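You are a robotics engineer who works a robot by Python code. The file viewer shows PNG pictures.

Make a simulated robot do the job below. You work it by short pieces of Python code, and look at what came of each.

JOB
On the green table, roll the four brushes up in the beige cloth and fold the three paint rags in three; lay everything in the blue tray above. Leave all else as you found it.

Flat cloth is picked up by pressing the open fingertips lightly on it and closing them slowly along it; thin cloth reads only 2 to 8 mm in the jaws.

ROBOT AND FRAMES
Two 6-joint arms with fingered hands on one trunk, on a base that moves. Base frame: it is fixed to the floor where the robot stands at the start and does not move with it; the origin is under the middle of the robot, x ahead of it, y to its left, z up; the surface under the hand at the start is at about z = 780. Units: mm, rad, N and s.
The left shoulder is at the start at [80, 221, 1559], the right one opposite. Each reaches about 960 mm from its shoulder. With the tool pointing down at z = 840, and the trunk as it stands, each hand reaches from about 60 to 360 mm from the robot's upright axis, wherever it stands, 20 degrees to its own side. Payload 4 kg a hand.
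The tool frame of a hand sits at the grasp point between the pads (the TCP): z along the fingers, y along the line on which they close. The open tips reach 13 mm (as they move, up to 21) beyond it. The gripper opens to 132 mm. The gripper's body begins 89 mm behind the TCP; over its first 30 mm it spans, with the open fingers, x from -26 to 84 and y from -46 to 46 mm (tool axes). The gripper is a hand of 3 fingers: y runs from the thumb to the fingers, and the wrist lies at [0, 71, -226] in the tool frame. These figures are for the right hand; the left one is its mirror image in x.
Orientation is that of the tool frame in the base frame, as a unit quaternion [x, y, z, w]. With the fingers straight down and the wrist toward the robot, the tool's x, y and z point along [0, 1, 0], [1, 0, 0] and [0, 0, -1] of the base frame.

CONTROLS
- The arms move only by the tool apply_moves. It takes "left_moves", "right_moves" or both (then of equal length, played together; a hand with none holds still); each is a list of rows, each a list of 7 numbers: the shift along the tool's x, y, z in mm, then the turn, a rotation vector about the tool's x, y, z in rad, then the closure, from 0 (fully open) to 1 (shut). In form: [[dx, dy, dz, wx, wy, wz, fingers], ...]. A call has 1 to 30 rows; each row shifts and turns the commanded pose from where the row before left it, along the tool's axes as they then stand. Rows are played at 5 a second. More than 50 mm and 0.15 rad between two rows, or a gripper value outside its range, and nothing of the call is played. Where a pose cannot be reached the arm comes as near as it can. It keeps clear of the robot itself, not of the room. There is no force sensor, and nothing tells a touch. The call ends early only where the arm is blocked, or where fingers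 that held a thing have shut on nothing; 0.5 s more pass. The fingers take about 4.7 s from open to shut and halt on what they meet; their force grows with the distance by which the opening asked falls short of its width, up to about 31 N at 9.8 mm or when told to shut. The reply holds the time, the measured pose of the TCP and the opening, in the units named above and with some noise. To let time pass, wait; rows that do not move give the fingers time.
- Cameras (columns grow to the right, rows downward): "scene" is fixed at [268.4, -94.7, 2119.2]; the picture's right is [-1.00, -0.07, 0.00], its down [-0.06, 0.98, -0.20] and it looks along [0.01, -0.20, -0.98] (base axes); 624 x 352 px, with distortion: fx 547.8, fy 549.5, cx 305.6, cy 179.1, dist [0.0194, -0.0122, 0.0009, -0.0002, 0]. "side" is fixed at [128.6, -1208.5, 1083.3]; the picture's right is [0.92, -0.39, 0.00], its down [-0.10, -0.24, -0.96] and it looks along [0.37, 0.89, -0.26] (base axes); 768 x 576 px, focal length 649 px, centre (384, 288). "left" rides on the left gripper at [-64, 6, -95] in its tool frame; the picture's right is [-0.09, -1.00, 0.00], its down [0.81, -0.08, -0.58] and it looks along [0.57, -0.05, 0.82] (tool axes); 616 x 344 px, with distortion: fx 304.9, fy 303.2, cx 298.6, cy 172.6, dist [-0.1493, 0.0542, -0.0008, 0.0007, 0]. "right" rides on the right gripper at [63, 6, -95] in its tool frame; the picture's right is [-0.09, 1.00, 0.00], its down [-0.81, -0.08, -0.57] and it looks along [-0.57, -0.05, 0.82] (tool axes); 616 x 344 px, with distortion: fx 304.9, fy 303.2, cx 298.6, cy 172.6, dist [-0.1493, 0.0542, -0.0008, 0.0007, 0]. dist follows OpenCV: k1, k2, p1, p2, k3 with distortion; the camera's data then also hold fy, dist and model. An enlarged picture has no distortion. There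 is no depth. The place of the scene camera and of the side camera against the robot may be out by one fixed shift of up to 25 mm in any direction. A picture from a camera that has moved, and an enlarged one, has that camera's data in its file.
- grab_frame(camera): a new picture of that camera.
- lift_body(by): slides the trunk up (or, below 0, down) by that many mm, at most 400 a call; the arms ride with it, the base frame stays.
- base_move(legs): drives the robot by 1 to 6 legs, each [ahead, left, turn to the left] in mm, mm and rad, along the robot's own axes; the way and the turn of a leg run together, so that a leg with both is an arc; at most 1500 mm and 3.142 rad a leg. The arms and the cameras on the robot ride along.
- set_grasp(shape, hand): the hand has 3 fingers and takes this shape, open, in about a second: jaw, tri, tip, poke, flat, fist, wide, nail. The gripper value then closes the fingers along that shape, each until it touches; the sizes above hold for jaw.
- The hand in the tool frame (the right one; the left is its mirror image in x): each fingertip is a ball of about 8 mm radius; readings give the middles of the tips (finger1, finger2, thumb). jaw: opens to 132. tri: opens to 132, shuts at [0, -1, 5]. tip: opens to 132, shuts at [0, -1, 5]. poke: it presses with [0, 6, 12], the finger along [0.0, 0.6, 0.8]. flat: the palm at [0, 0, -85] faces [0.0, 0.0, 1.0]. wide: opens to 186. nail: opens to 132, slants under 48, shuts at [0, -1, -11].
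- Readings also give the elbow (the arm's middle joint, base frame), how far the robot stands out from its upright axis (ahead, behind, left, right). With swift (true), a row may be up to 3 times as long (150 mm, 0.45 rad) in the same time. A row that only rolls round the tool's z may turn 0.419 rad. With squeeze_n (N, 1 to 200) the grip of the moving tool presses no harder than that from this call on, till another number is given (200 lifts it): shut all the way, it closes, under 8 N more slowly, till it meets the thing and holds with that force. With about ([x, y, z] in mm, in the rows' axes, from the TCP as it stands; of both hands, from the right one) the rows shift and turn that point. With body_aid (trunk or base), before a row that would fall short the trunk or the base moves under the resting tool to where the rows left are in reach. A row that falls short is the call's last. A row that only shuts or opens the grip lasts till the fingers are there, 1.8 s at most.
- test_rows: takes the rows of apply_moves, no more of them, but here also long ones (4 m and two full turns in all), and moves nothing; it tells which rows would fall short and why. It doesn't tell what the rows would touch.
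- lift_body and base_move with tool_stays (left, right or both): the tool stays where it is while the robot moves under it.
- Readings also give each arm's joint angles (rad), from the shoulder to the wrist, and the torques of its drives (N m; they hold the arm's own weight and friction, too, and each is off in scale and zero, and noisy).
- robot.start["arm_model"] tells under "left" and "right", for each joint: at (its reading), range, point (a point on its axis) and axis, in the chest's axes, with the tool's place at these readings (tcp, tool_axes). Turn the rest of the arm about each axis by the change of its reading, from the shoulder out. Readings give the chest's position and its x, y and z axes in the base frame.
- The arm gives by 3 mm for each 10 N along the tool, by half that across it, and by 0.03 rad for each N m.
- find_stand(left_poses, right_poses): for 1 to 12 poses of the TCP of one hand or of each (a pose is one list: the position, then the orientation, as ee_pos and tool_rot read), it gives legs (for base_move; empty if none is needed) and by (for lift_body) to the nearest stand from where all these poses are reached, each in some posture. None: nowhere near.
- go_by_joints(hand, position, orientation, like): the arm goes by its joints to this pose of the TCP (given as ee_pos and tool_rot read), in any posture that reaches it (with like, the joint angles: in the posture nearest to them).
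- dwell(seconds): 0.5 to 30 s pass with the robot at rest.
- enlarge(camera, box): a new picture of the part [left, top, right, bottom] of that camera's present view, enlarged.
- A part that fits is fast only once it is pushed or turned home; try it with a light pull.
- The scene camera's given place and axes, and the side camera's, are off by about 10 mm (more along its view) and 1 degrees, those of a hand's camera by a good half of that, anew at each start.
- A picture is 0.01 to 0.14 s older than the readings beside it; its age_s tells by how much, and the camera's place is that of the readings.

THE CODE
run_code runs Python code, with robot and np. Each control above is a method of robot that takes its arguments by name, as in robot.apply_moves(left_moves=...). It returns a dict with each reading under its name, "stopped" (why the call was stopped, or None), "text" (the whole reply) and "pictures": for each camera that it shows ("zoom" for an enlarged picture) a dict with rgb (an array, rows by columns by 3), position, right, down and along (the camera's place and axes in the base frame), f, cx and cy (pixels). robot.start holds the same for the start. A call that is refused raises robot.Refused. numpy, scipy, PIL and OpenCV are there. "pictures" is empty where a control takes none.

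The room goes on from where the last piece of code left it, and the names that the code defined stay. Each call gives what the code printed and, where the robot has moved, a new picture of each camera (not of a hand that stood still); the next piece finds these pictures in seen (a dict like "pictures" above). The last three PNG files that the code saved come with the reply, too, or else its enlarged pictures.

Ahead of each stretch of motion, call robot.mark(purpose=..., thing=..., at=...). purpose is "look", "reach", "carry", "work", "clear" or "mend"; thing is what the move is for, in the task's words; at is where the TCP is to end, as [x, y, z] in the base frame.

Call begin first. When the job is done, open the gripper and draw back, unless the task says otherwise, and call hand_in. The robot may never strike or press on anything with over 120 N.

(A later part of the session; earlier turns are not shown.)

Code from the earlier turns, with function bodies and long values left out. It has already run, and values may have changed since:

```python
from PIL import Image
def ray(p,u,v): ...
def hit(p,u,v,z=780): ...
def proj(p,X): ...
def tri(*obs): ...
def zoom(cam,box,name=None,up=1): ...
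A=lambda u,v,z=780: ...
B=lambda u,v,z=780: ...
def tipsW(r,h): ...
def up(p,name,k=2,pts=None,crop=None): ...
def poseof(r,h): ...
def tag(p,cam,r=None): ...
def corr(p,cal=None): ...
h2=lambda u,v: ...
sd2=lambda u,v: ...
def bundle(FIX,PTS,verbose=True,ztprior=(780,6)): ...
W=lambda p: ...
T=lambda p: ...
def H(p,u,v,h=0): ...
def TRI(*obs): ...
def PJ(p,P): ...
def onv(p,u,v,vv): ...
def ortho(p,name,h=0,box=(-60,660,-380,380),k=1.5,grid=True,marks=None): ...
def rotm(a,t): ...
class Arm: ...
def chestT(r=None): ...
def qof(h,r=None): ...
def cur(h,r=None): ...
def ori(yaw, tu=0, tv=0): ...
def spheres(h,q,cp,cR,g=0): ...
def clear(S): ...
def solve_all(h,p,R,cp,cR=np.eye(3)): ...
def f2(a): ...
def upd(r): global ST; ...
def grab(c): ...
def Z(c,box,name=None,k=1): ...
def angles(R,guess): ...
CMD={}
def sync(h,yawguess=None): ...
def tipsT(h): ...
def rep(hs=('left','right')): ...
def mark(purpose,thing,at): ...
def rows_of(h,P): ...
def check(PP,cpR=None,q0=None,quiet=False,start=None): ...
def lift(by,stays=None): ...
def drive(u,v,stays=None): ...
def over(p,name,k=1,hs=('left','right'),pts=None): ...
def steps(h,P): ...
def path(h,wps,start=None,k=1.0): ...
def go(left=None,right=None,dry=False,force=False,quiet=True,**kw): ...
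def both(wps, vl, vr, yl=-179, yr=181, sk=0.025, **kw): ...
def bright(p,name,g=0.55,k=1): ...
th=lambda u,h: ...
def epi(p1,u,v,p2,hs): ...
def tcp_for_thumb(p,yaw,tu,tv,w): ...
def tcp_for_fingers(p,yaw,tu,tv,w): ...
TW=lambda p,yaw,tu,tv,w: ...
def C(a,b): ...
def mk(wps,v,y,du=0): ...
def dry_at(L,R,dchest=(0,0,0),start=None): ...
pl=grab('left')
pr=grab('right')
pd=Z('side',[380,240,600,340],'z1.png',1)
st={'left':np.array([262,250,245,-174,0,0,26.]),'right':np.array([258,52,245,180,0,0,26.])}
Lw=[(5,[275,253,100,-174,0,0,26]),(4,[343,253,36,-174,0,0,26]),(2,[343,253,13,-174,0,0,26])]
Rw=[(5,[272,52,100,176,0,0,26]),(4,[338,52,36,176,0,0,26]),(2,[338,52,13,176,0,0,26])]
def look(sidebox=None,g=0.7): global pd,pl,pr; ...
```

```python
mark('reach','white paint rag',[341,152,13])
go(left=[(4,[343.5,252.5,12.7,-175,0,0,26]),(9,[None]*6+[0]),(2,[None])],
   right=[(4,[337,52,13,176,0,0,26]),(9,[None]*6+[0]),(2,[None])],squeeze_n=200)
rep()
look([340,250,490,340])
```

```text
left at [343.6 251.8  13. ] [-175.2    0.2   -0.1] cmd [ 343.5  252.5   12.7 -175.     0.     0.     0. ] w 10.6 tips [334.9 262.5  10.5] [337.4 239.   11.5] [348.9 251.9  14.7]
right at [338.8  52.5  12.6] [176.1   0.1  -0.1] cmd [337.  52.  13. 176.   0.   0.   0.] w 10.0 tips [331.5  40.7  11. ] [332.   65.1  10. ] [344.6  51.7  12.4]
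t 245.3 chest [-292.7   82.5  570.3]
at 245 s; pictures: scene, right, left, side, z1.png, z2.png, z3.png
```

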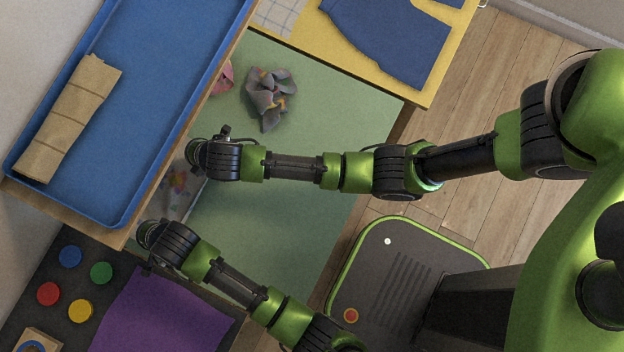

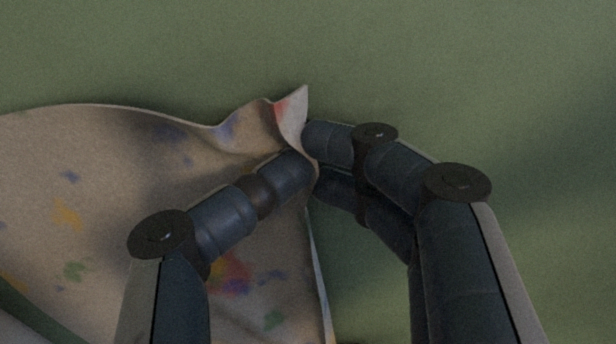

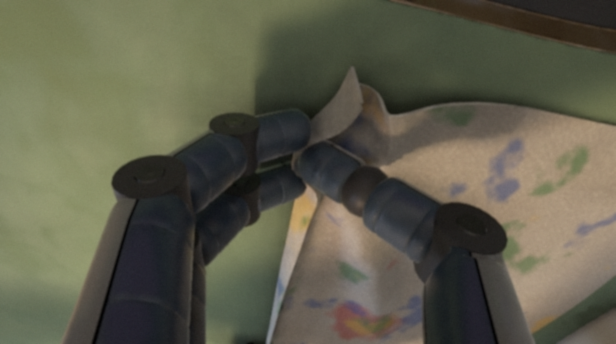

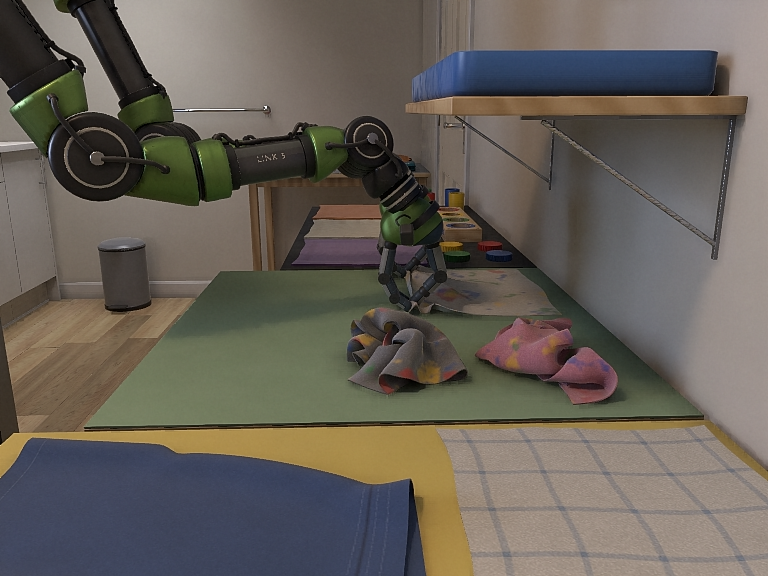

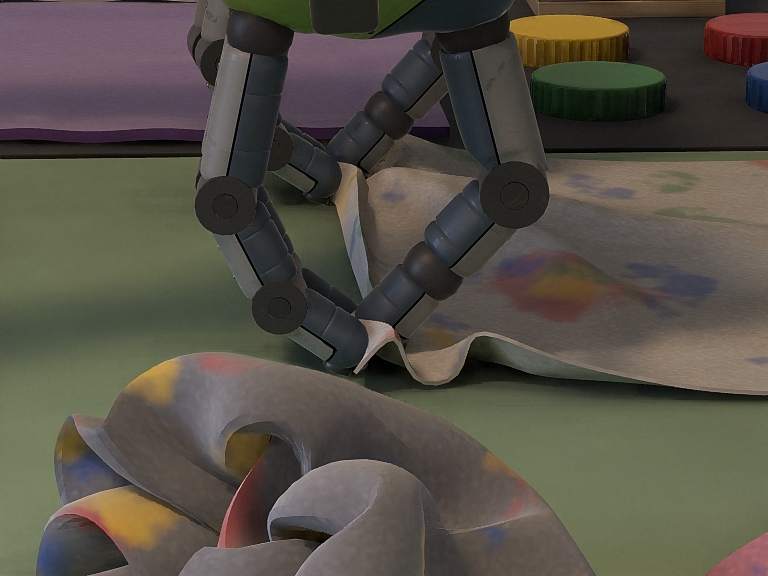

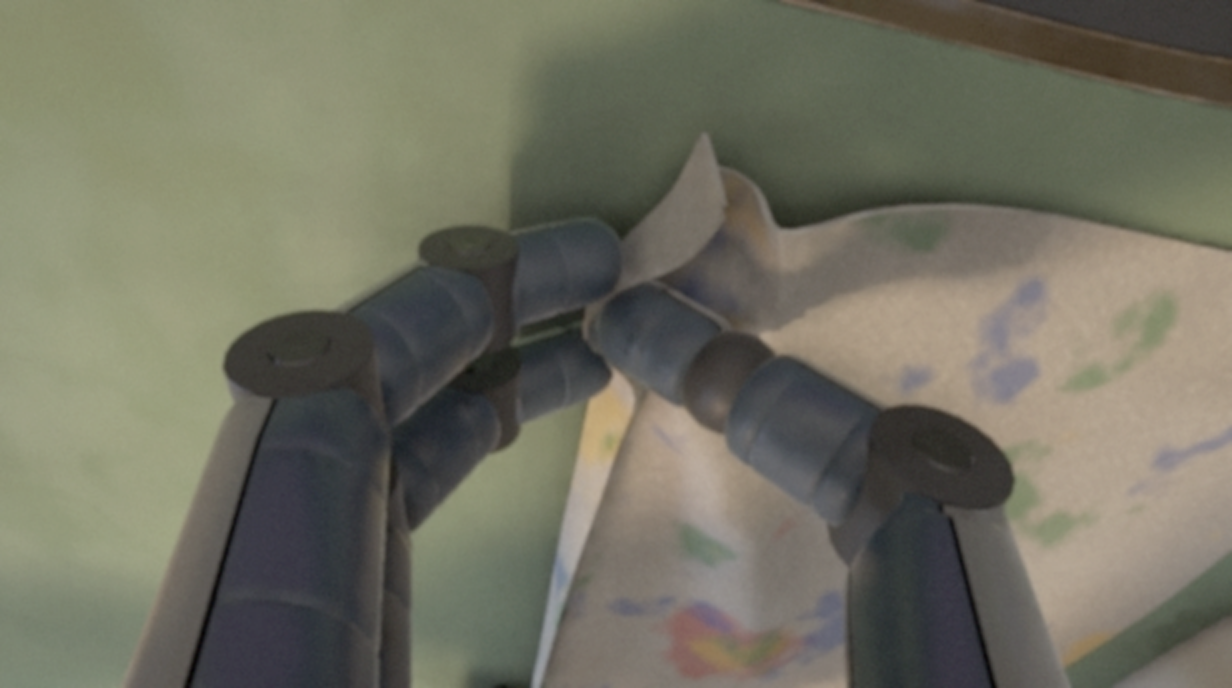

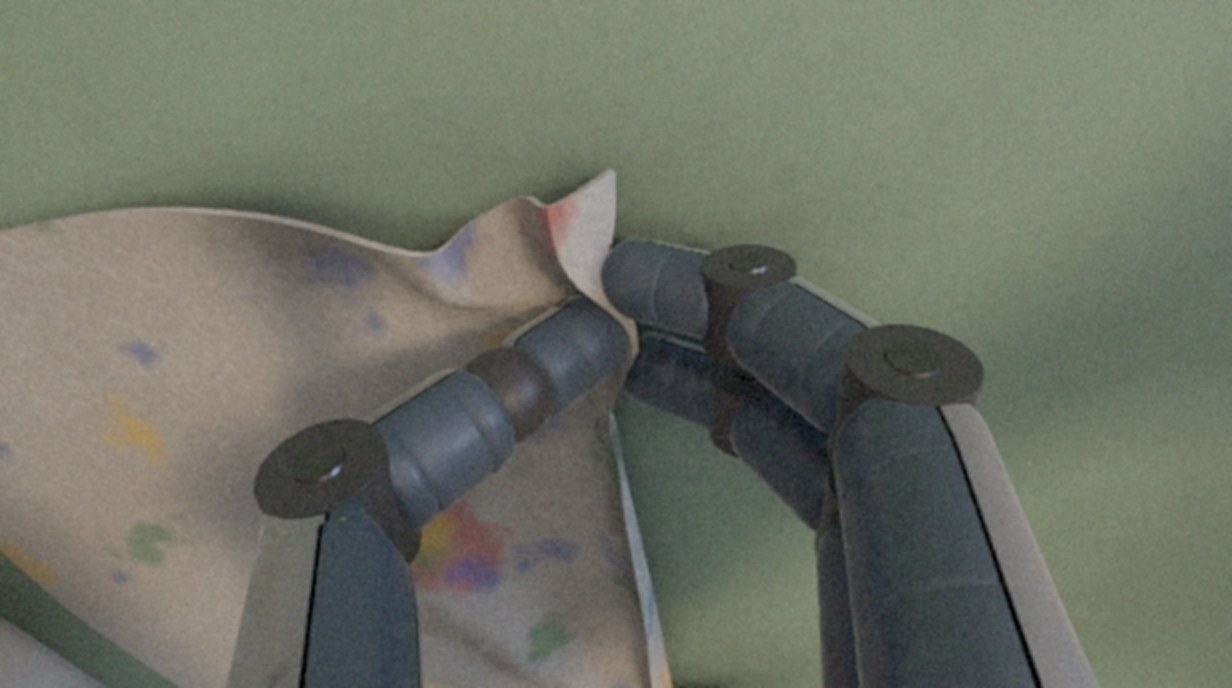

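```python
mark('work','white paint rag',[203,117,26])
arc=[(3,122,44),(3,157,61),(3,189,46),(2,202,27)]
go(left=[(3,[315,249,19,-175,0,0,0]),(7,[112,217.5,20,-177,0,0,0])]+[(n,[u+3,217.5,h,-177,0,0,0]) for n,u,h in arc],
   right=[(3,[309,48.5,19,176,0,0,0]),(7,[106,17,20,176,0,0,0])]+[(n,[u-3,17,h,176,0,0,0]) for n,u,h in arc],quiet=False)
rep()
look([230,245,430,355])
```

```text
left n 21 step 40 0.007 unreach [] margin [1.55 0.86 0.42 2.59 0.71 0.09] |q5|min 1.06 dq 0.11 clear 43 wrist/shelf @0 qend [-0.23 -0.05 1.90 -0.21 -1.19 -2.83]
right n 21 step 40 0.000 unreach [] margin [1.29 0.95 0.50 2.45 0.66 0.37] |q5|min 1.07 dq 0.13 clear 42 wrist/shelf @0 qend [-0.45 0.02 1.83 -0.33 -1.23 -2.63]
arms 66 wrist/wrist @2
left at [204.4 217.2  27.1] [-177.2    0.    -0.2] cmd [ 205.   217.5   27.  -177.     0.     0.     0. ] w 10.6 tips [196.1 228.2  24.7] [197.7 204.6  25.6] [209.7 217.1  28.8]
right at [200.1  17.6  25.8] [176.1   0.   -0. ] cmd [199.  17.  27. 176.   0.   0.   0.] w 10.0 tips [192.8   5.8  24.2] [193.4  30.2  23.2] [206.   16.8  25.6]
t 250.0 chest [-293.6   82.2  570.3]
at 250 s; pictures: scene, right, left, side, z1.png, z2.png, z3.png
```

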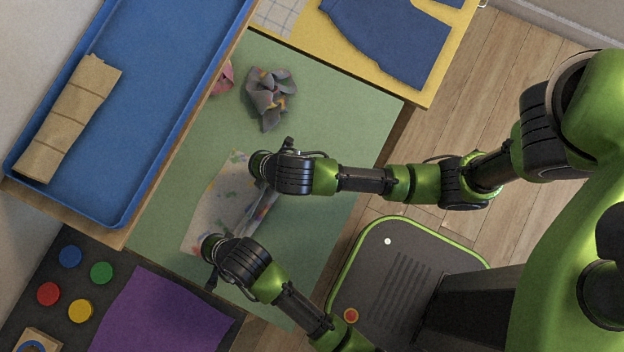

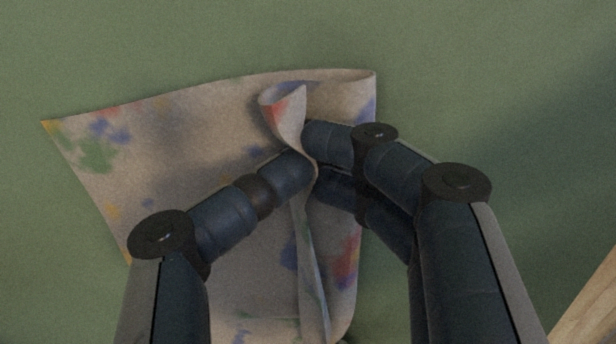

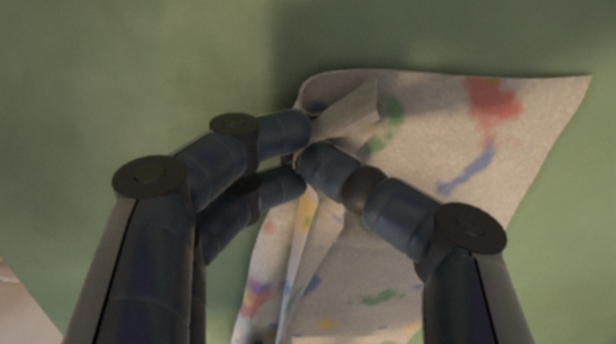

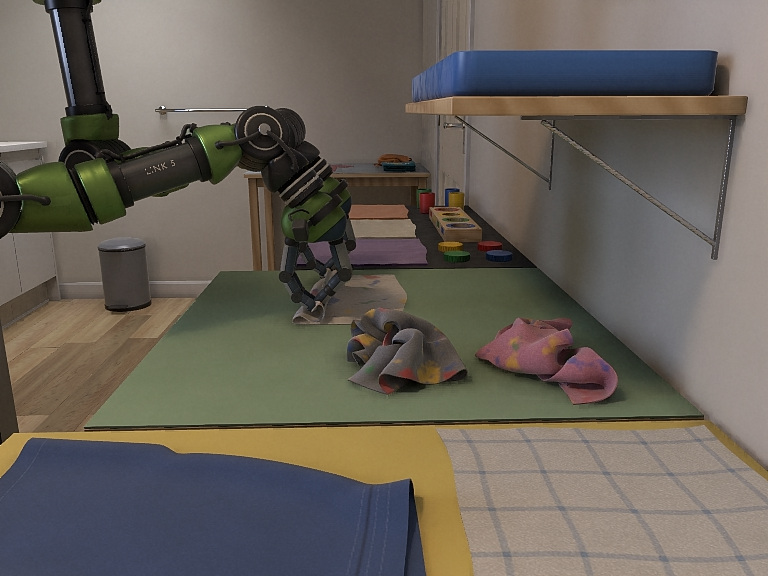

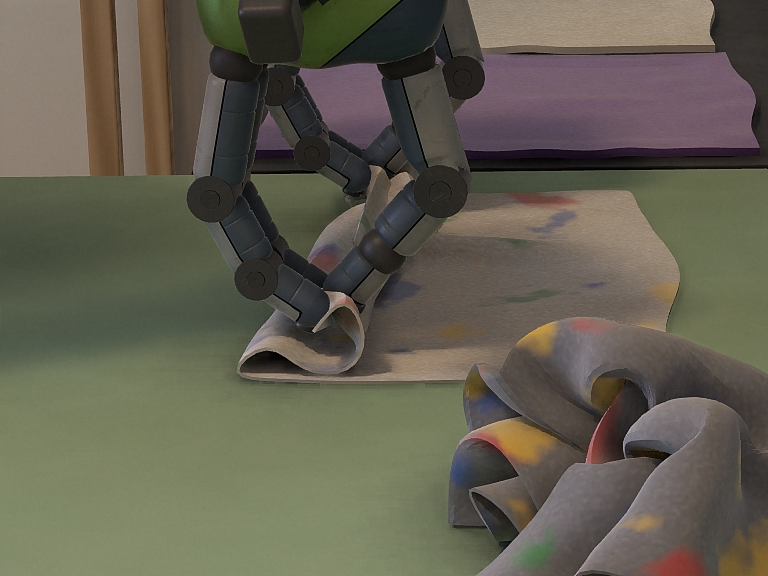

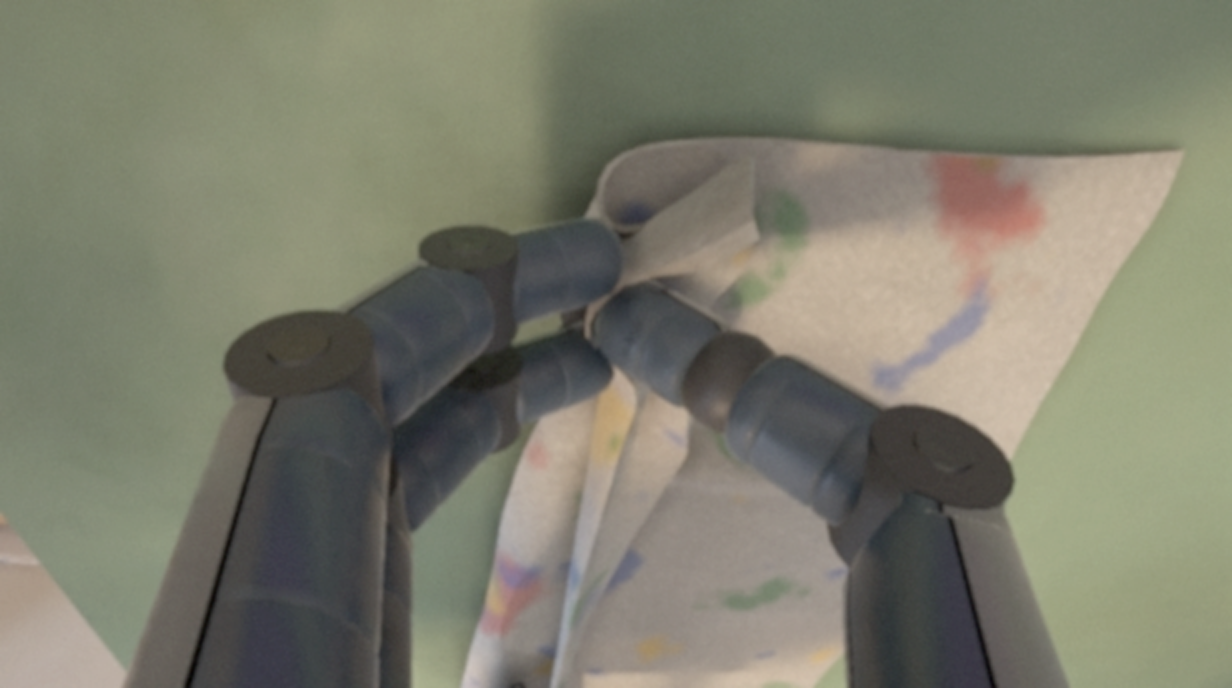

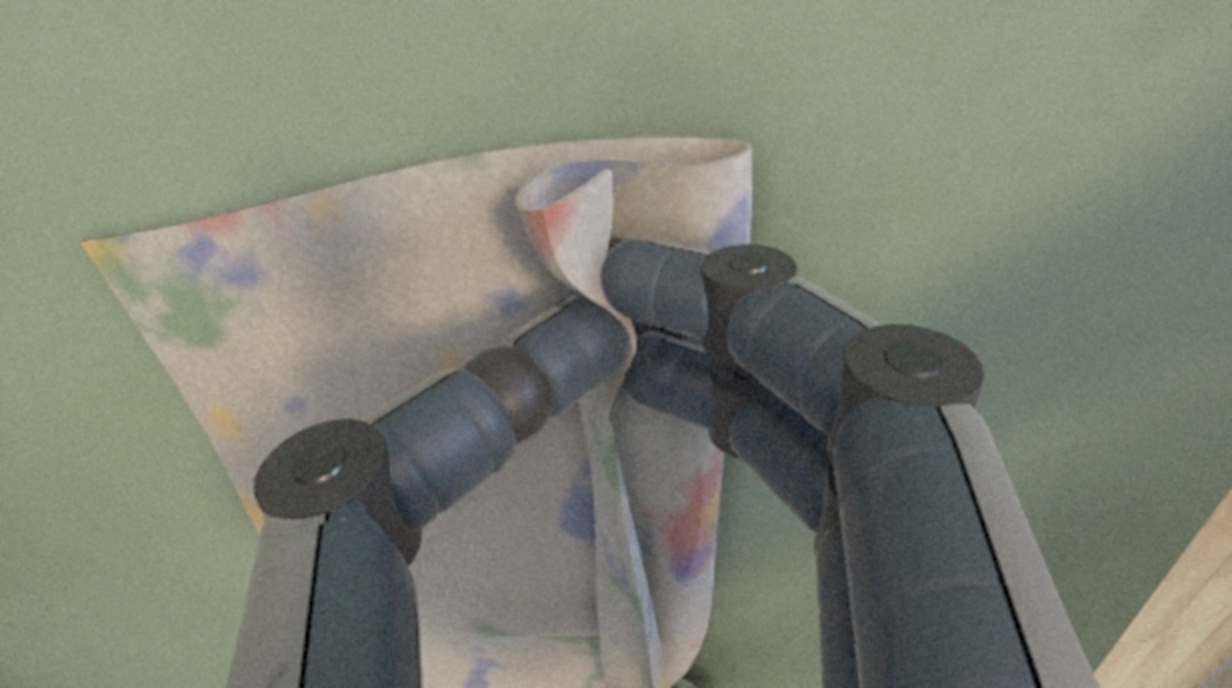

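```python
print('fold R',H(pr,*h2(751,146),6),H(pr,*h2(722,470),6),H(pr,*h2(708,630),6),'fold L',H(pl,*h2(603,175),8),H(pl,*h2(510,490),6))
print('far R',H(pr,*h2(82,241),1),H(pr,*h2(170,380),1),H(pr,*h2(255,525),1),'far L',H(pl,*h2(1184,150),1),H(pl,*h2(1090,320),1),H(pl,*h2(1020,445),1))
print('side',H(pd,630,191,1),H(pd,680,275,1),onv(pd,238,372,-20))
ps=Z('scene',[160,130,320,280])
ortho(ps,'z1.png',h=3,box=(120,380,-60,300),k=3)
```

```text
fold R [166.8 -11.4   6. ] [177.7  81.3   6. ] [186.4 171.    6. ] fold L [198. 239.   8.] [184.3 141.6   6. ]
far R [325.6 -16.9   1. ] [327.6  26.9   1. ] [335.   90.3   1. ] far L [323.9 262.4   1. ] [329.9 218.    1. ] [335.7 172.7   1. ]
side [324.3 263.5   1. ] [338.  119.1   1. ] [168.3 -20.    6.9]
at 250 s; pictures: z1.png
```

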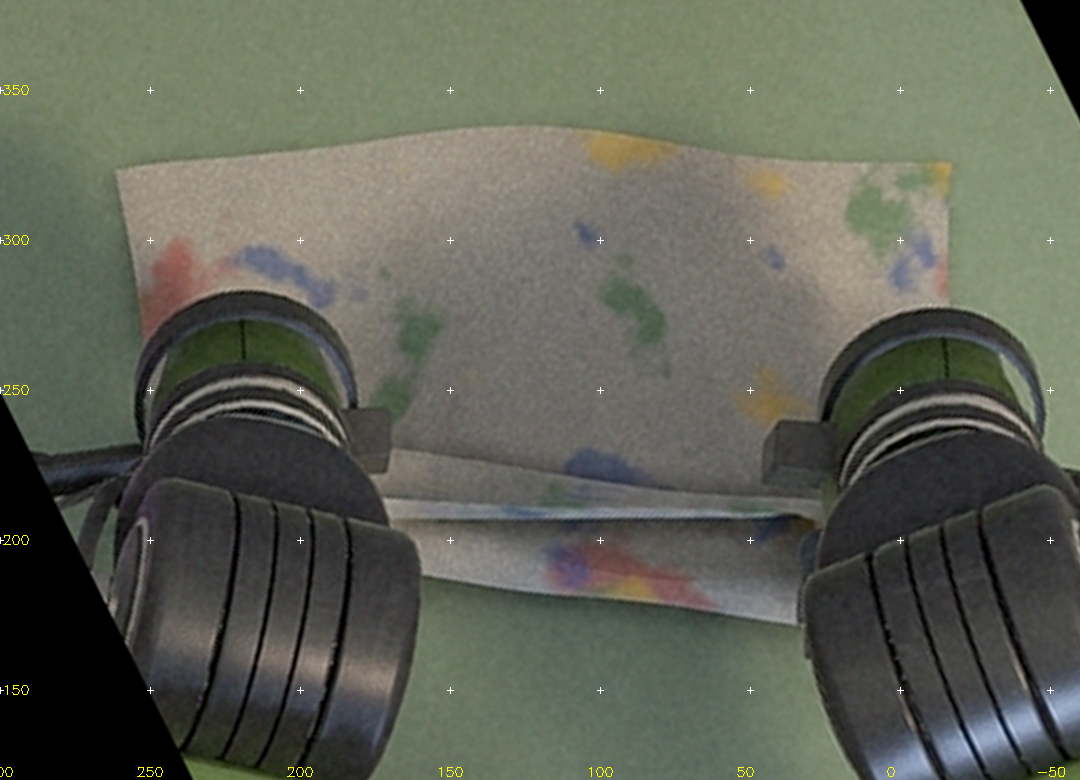

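```python
for tu in(-25,-35,-45):
  for yl in(-172,-165):
    print(tu,yl)
    go(left=[(4,[150,217.5,45,yl,tu/3,0,0]),(4,[112,217.5,32,yl,tu*.7,0,0]),(4,[150,217.5,42,yl,tu,0,0]),(4,[205,217.5,30,yl,tu,0,0])],
       right=[(4,[150,17,45,176,tu/3,0,0]),(4,[112,17,32,176,tu*.7,0,0]),(4,[150,17,42,176,tu,0,0]),(4,[205,17,30,176,tu,0,0])],dry=True)
pz=Z('left',[250,50,420,240],'z2.png',2)
pd=Z('side',[285,262,355,330],'z1.png',1)
```

```text
-25 -172
left n 16 step 19 0.056 unreach [] margin [1.60 1.05 0.55 2.62 0.33 0.17] |q5|min 1.22 dq 0.08 clear 48 knuckle/table @15 qend [-0.19 0.22 1.61 -0.14 -1.60 -2.83]
right n 16 step 19 0.048 unreach [] margin [1.40 1.13 0.63 2.54 0.35 0.24] |q5|min 1.26 dq 0.07 clear 48 knuckle/table @15 qend [-0.36 0.29 1.52 -0.13 -1.57 -2.76]
arms 61 wrist/wrist @15
-25 -165
left n 16 step 19 0.086 unreach [] margin [1.57 1.06 0.56 2.54 0.31 0.21] |q5|min 1.22 dq 0.10 clear 49 knuckle/table @15 qend [-0.21 0.23 1.59 -0.22 -1.62 -2.73]
right n 16 step 19 0.048 unreach [] margin [1.40 1.13 0.63 2.54 0.35 0.24] |q5|min 1.26 dq 0.07 clear 48 knuckle/table @15 qend [-0.36 0.29 1.52 -0.13 -1.57 -2.76]
arms 53 wrist/wrist @15
-35 -172
left n 16 step 19 0.073 unreach [] margin [1.61 1.10 0.58 2.64 0.22 0.15] |q5|min 1.22 dq 0.10 clear 28 wrist/shelf @15 qend [-0.17 0.33 1.44 -0.11 -1.70 -2.86]
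right n 16 step 19 0.067 unreach [] margin [1.42 1.17 0.67 2.54 0.25 0.22] |q5|min 1.26 dq 0.09 clear 26 wrist/shelf @15 qend [-0.33 0.39 1.33 -0.07 -1.66 -2.78]
arms 61 wrist/wrist @15
-35 -165
left n 16 step 19 0.098 unreach [] margin [1.59 1.10 0.60 2.57 0.19 0.21] |q5|min 1.23 dq 0.11 clear 26 wrist/shelf @15 qend [-0.19 0.33 1.42 -0.18 -1.72 -2.76]
right n 16 step 19 0.067 unreach [] margin [1.42 1.17 0.67 2.54 0.25 0.22] |q5|min 1.26 dq 0.09 clear 26 wrist/shelf @15 qend [-0.33 0.39 1.33 -0.07 -1.66 -2.78]
arms 53 wrist/wrist @15
-45 -172
left n 16 step 19 0.091 unreach [] margin [1.62 1.11 0.62 2.65 0.13 0.13] |q5|min 1.23 dq 0.12 clear 9 wrist/shelf @15 qend [-0.16 0.43 1.22 -0.07 -1.77 -2.87]
right n 16 step 19 0.086 unreach [] margin [1.42 1.17 0.70 2.54 0.17 0.20] |q5|min 1.27 dq 0.10 clear 9 wrist/shelf @15 qend [-0.31 0.51 1.11 -0.02 -1.71 -2.80]
arms 61 wrist/wrist @15
-45 -165
left n 16 step 19 0.112 unreach [] margin [1.60 1.11 0.63 2.58 0.11 0.21] |q5|min 1.23 dq 0.13 clear 8 wrist/shelf @15 qend [-0.18 0.44 1.21 -0.15 -1.78 -2.78]
right n 16 step 19 0.086 unreach [] margin [1.42 1.17 0.70 2.54 0.17 0.20] |q5|min 1.27 dq 0.10 clear 9 wrist/shelf @15 qend [-0.31 0.51 1.11 -0.02 -1.71 -2.80]
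arms 53 wrist/wrist @15
at 250 s; pictures: z2.png, z1.png
```

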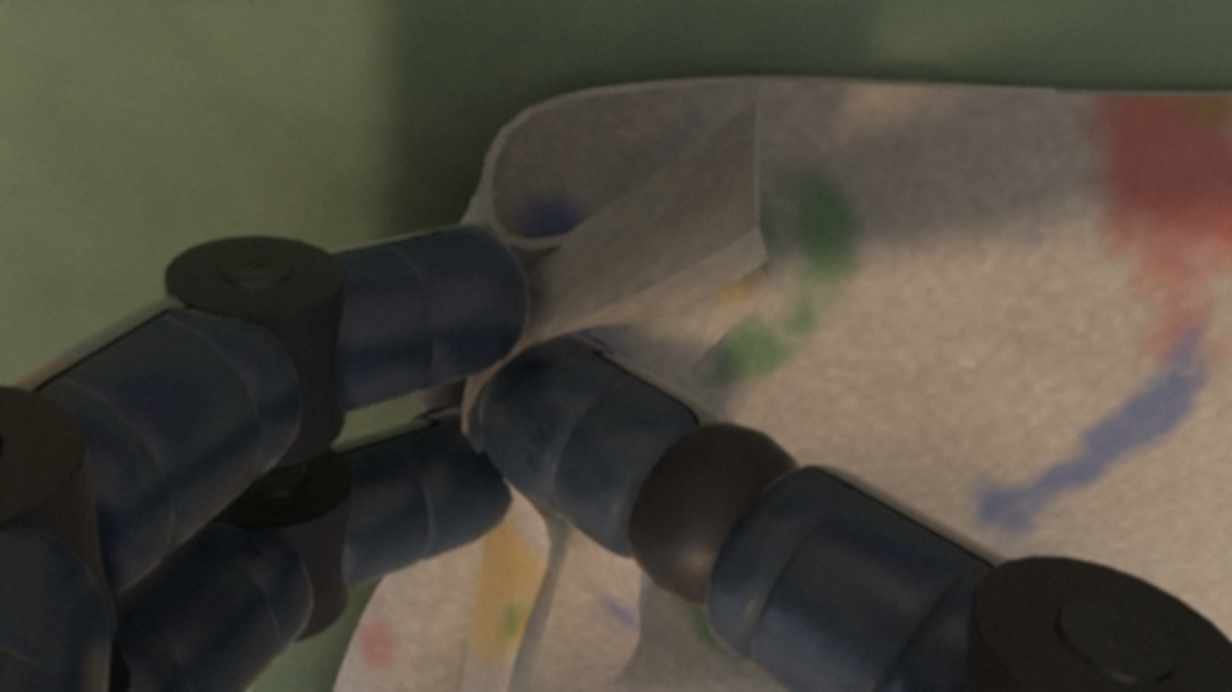

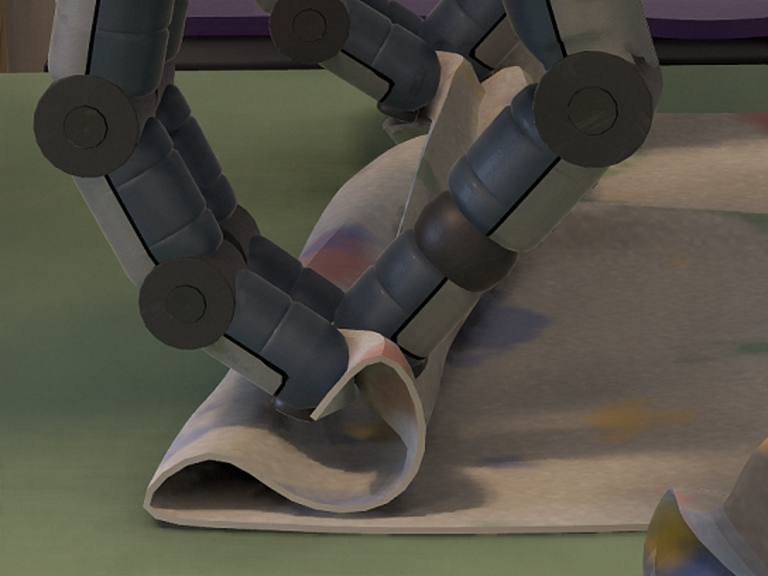

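```python
mark('mend','white paint rag, first fold',[172,117,36])
arc=[(3,160,48,-12),(4,116,33,-28),(3,140,42,-35),(3,172,36,-35)]
go(left=[(n,[u+3,217.5,h,-174,tu,0,0]) for n,u,h,tu in arc],
   right=[(n,[u-3,17,h,177,tu,0,0]) for n,u,h,tu in arc],quiet=False)
rep()
look([250,260,370,345])
```

```text
left n 13 step 20 0.089 unreach [] margin [1.63 1.11 0.61 2.66 0.22 0.13] |q5|min 1.25 dq 0.13 clear 45 knuckle/table @12 qend [-0.18 0.25 1.57 -0.09 -1.74 -2.88]
right n 13 step 20 0.086 unreach [] margin [1.42 1.18 0.68 2.55 0.24 0.22] |q5|min 1.28 dq 0.11 clear 45 knuckle/table @12 qend [-0.35 0.30 1.49 -0.06 -1.72 -2.78]
arms 65 wrist/wrist @12
left at [174.4 217.2  34.8] [-174.2  -35.    -0.1] cmd [ 175.   217.5   36.  -174.   -35.     0.     0. ] w 10.4 tips [165.7 227.8  37.9] [168.6 204.3  37. ] [179.7 217.4  33.1]
right at [169.9  17.2  34.8] [176.9 -35.   -0.2] cmd [169.  17.  36. 177. -35.   0.   0.] w 10.0 tips [163.1   5.2  37.8] [162.7  29.7  36.6] [174.6  16.4  31.3]
t 253.1 chest [-292.3   82.3  570.3]
at 253 s; pictures: scene, right, left, side, z1.png, z2.png, z3.png
```

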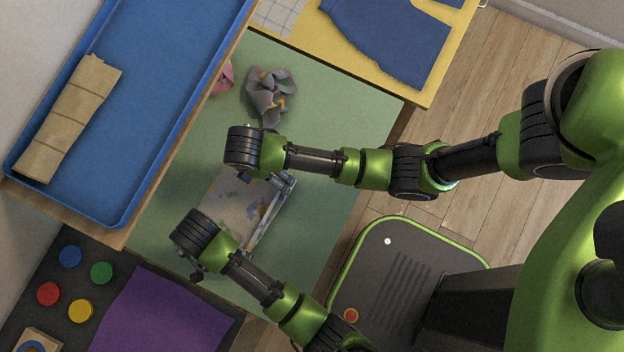

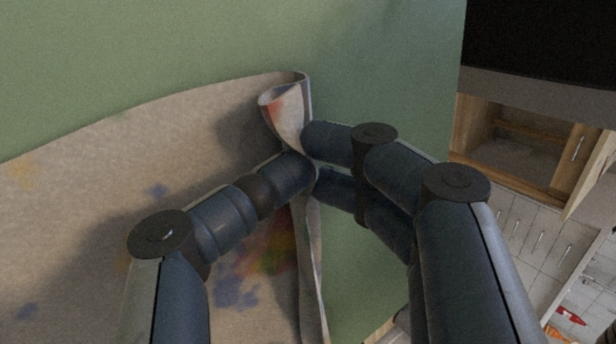

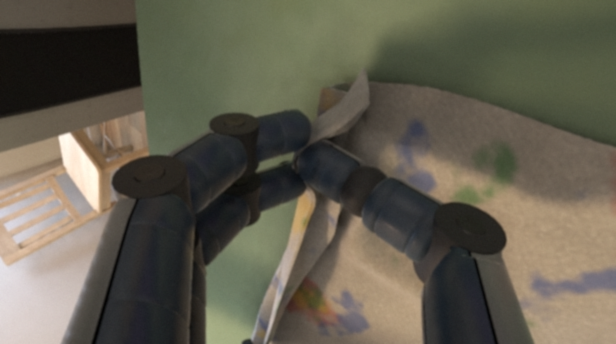

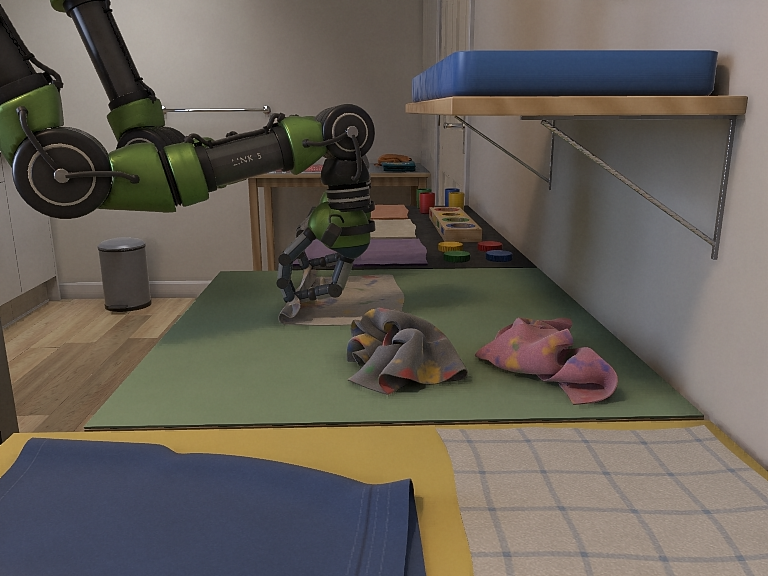

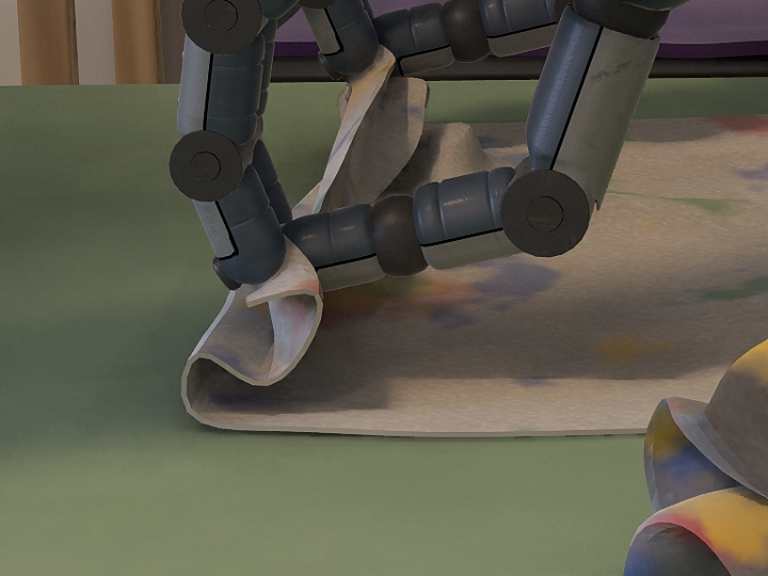

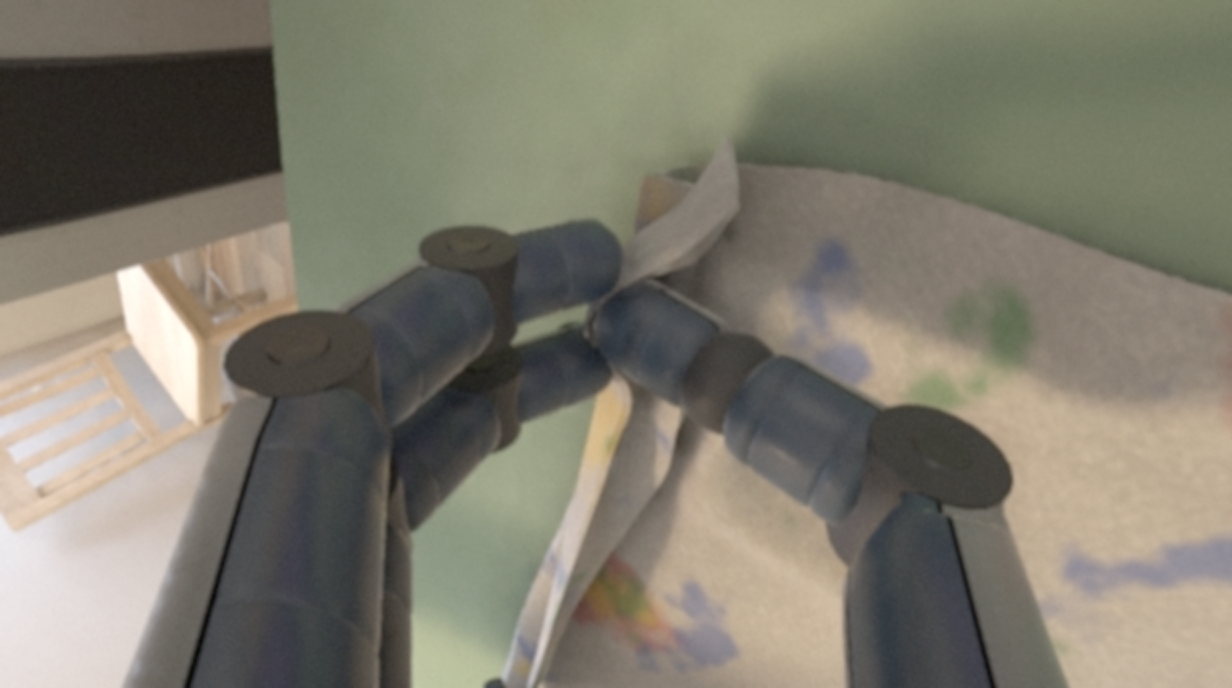

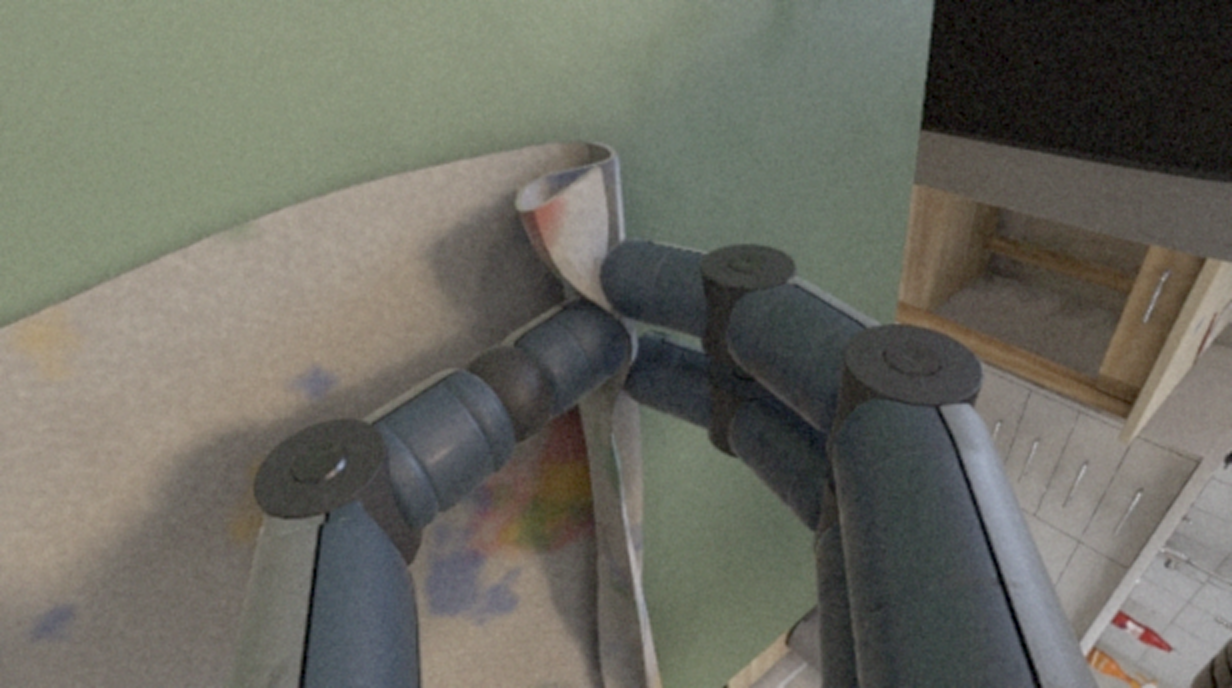

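```python
print('fold R',TRI((pr,*h2(619,165)),(pd,182,392)),H(pr,*h2(640,450),9),H(pr,*h2(645,600),9),'fold L',H(pl,*h2(645,180),12),TRI((pl,*h2(645,176)),(pd,338,100)))
ps=Z('scene',[160,130,320,280])
ortho(ps,'z1.png',h=3,box=(110,370,-60,300),k=3)
p2=Z('side',[330,260,450,345])
print(H(p2,*[float(x) for x in PJ(p2,[320,262,1])],1))
Image.fromarray(p2['rgb']).save('z2.png')
print(PJ(p2,[324,262,1]),PJ(p2,[338,119,1]))
```

```text
fold R (array([146.9,  -7.4,   8.6]), array([1.5, 1.5])) [152.1  80.1   9. ] [160.4 155.5   9. ] fold L [160.7 236.8  12. ] (array([161.2, 237.9,  12.6]), array([0.3, 0.3]))
Traceback (most recent call last):
  File "code112", line 5, in <module>
    print(H(p2,*[float(x) for x in PJ(p2,[320,262,1])],1))
                 ~~~~~^^^
TypeError: only length-1 arrays can be converted to Python scalars
at 253 s; pictures: z1.png
```

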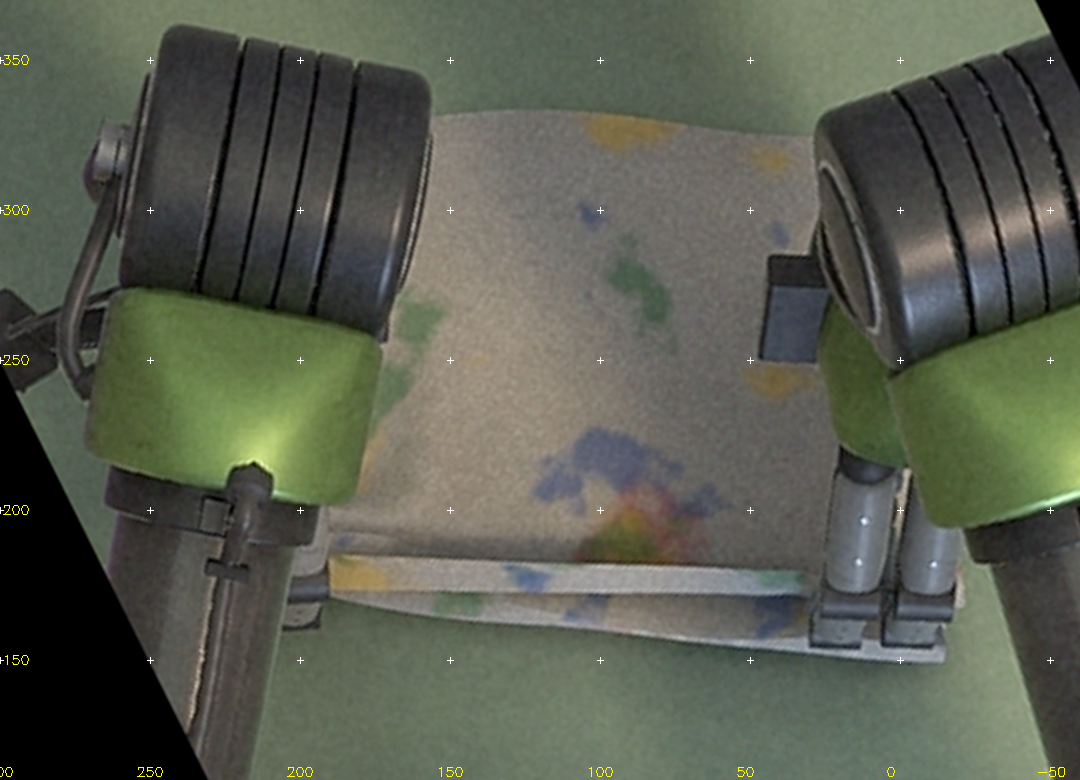

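```python
mark('work','white paint rag, first fold',[268,117,22])
wp=[(3,[205,26,-30,0]),(3,[212,25,-20,14]),(3,[240,22,-8,27]),(3,[270,22,-2,28])]
go(left=mk(wp,217.5,-175,0),right=mk(wp,17,178,0))
mark('reach','white paint rag, far edge',[312,117,36])
go(left=[(2,[290,219,40,-174,0,0,26]),(3,[312,221,36,-174,0,0,26])],right=[(2,[290,19,40,178,0,0,26]),(3,[312,22,36,178,0,0,26])])
rep()
look([260,255,440,345])
ps=Z('scene',[160,130,320,280])
```

```text
left at [311.8 220.8  36.1] [-174.1    0.1    0.1] cmd [ 312.  221.   36. -174.    0.    0.   26.] w 26.0 tips [289.6 231.4  31.4] [292.5 206.2  31.8] [333.9 223.2  31.4]
right at [313.   21.8  35.4] [177.8   0.1  -0.2] cmd [312.  22.  36. 178.   0.   0.  26.] w 25.2 tips [291.9  11.2  30.8] [291.8  34.6  30.5] [334.9  21.1  31.4]
t 257.5 chest [-292.4   82.3  570.3]
at 258 s; pictures: scene, right, left, side, z1.png, z2.png, z3.png
```

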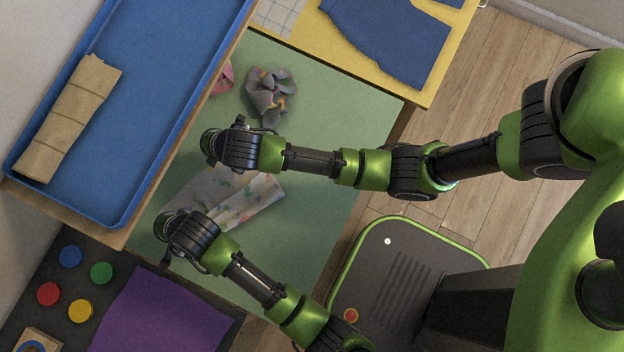

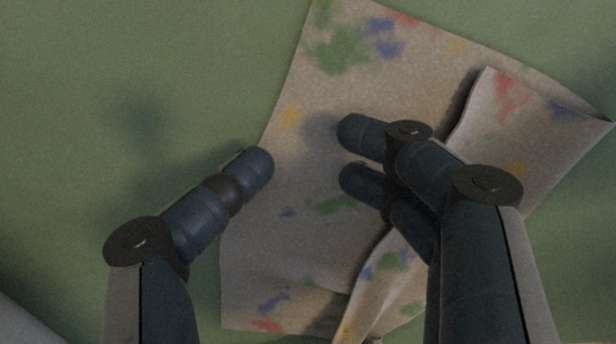

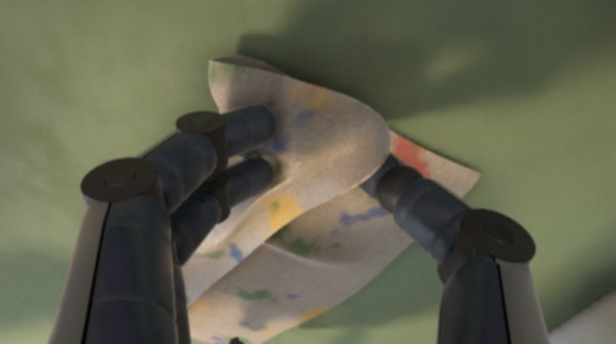

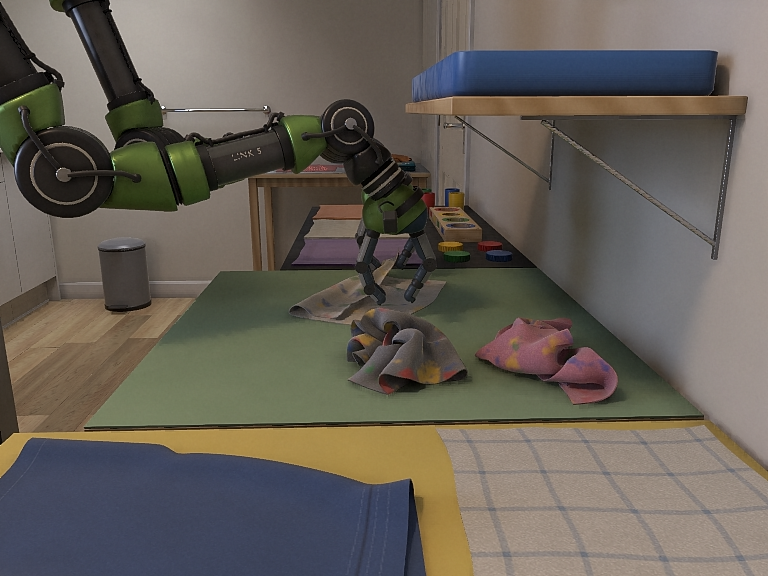

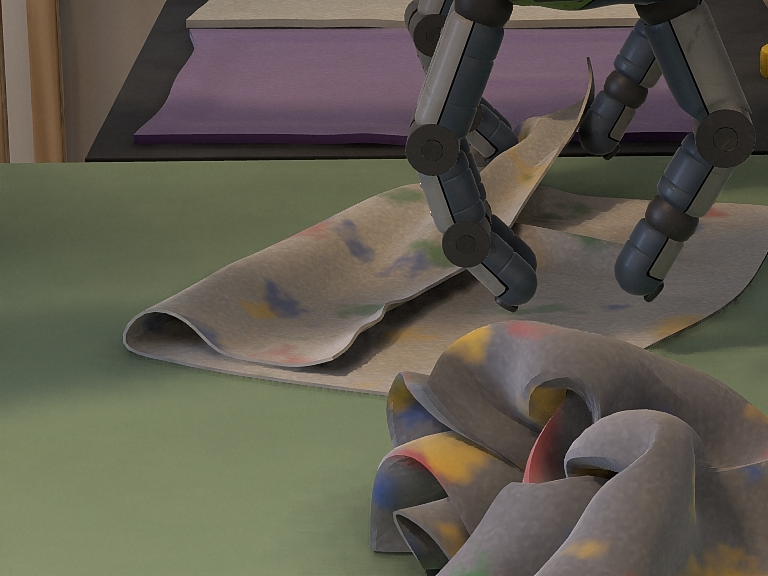

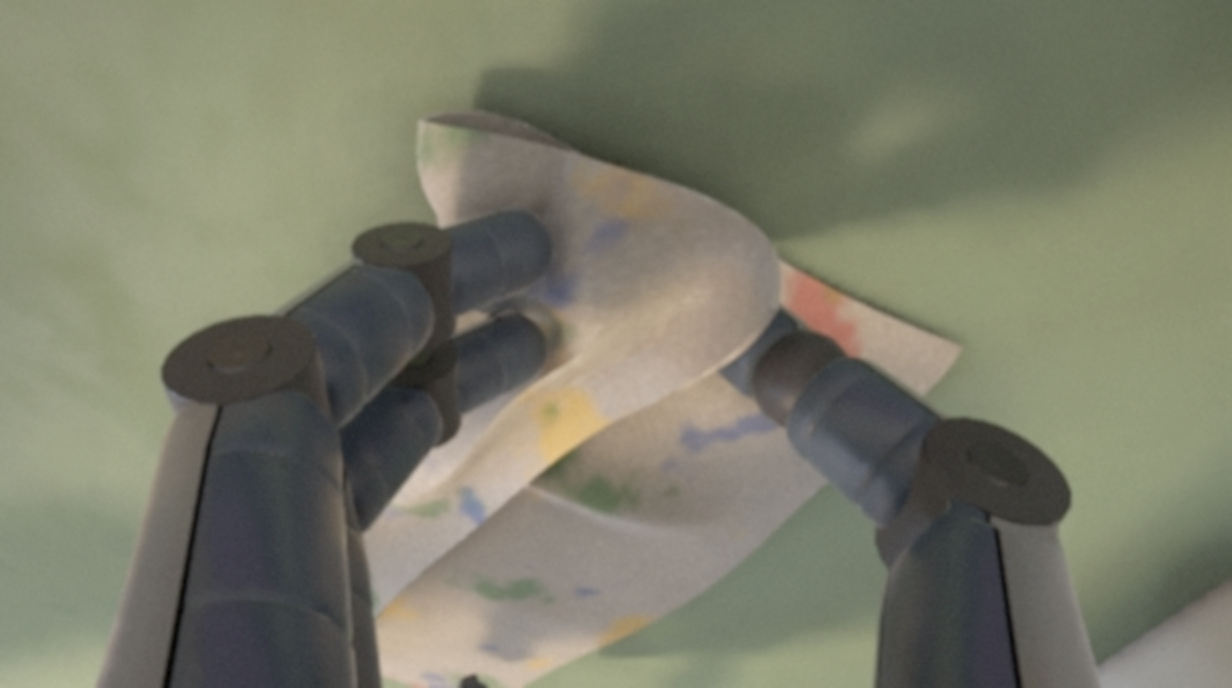

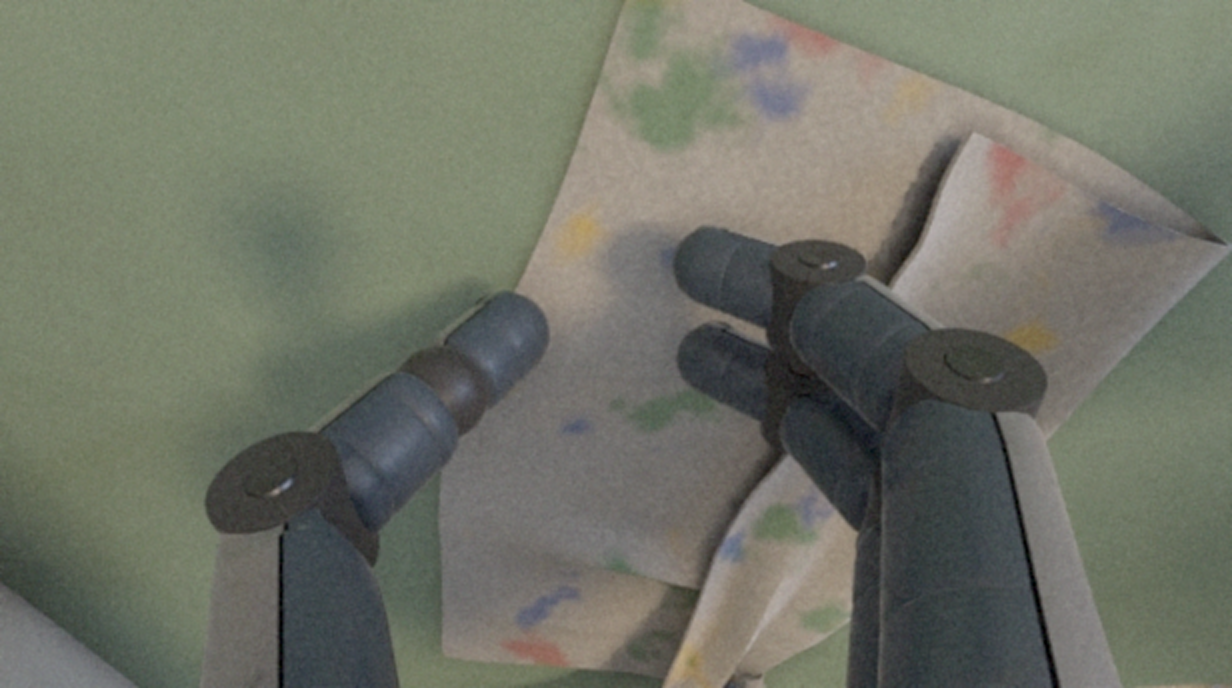

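```python
pz=Z('left',[190,110,330,220],'z2.png',2)
pd=Z('side',[362,255,412,293],'z1.png',1)
pz2=Z('right',[310,280,430,344],'z3.png',2)
```

```text
at 258 s; pictures: z2.png, z1.png, z3.png
```

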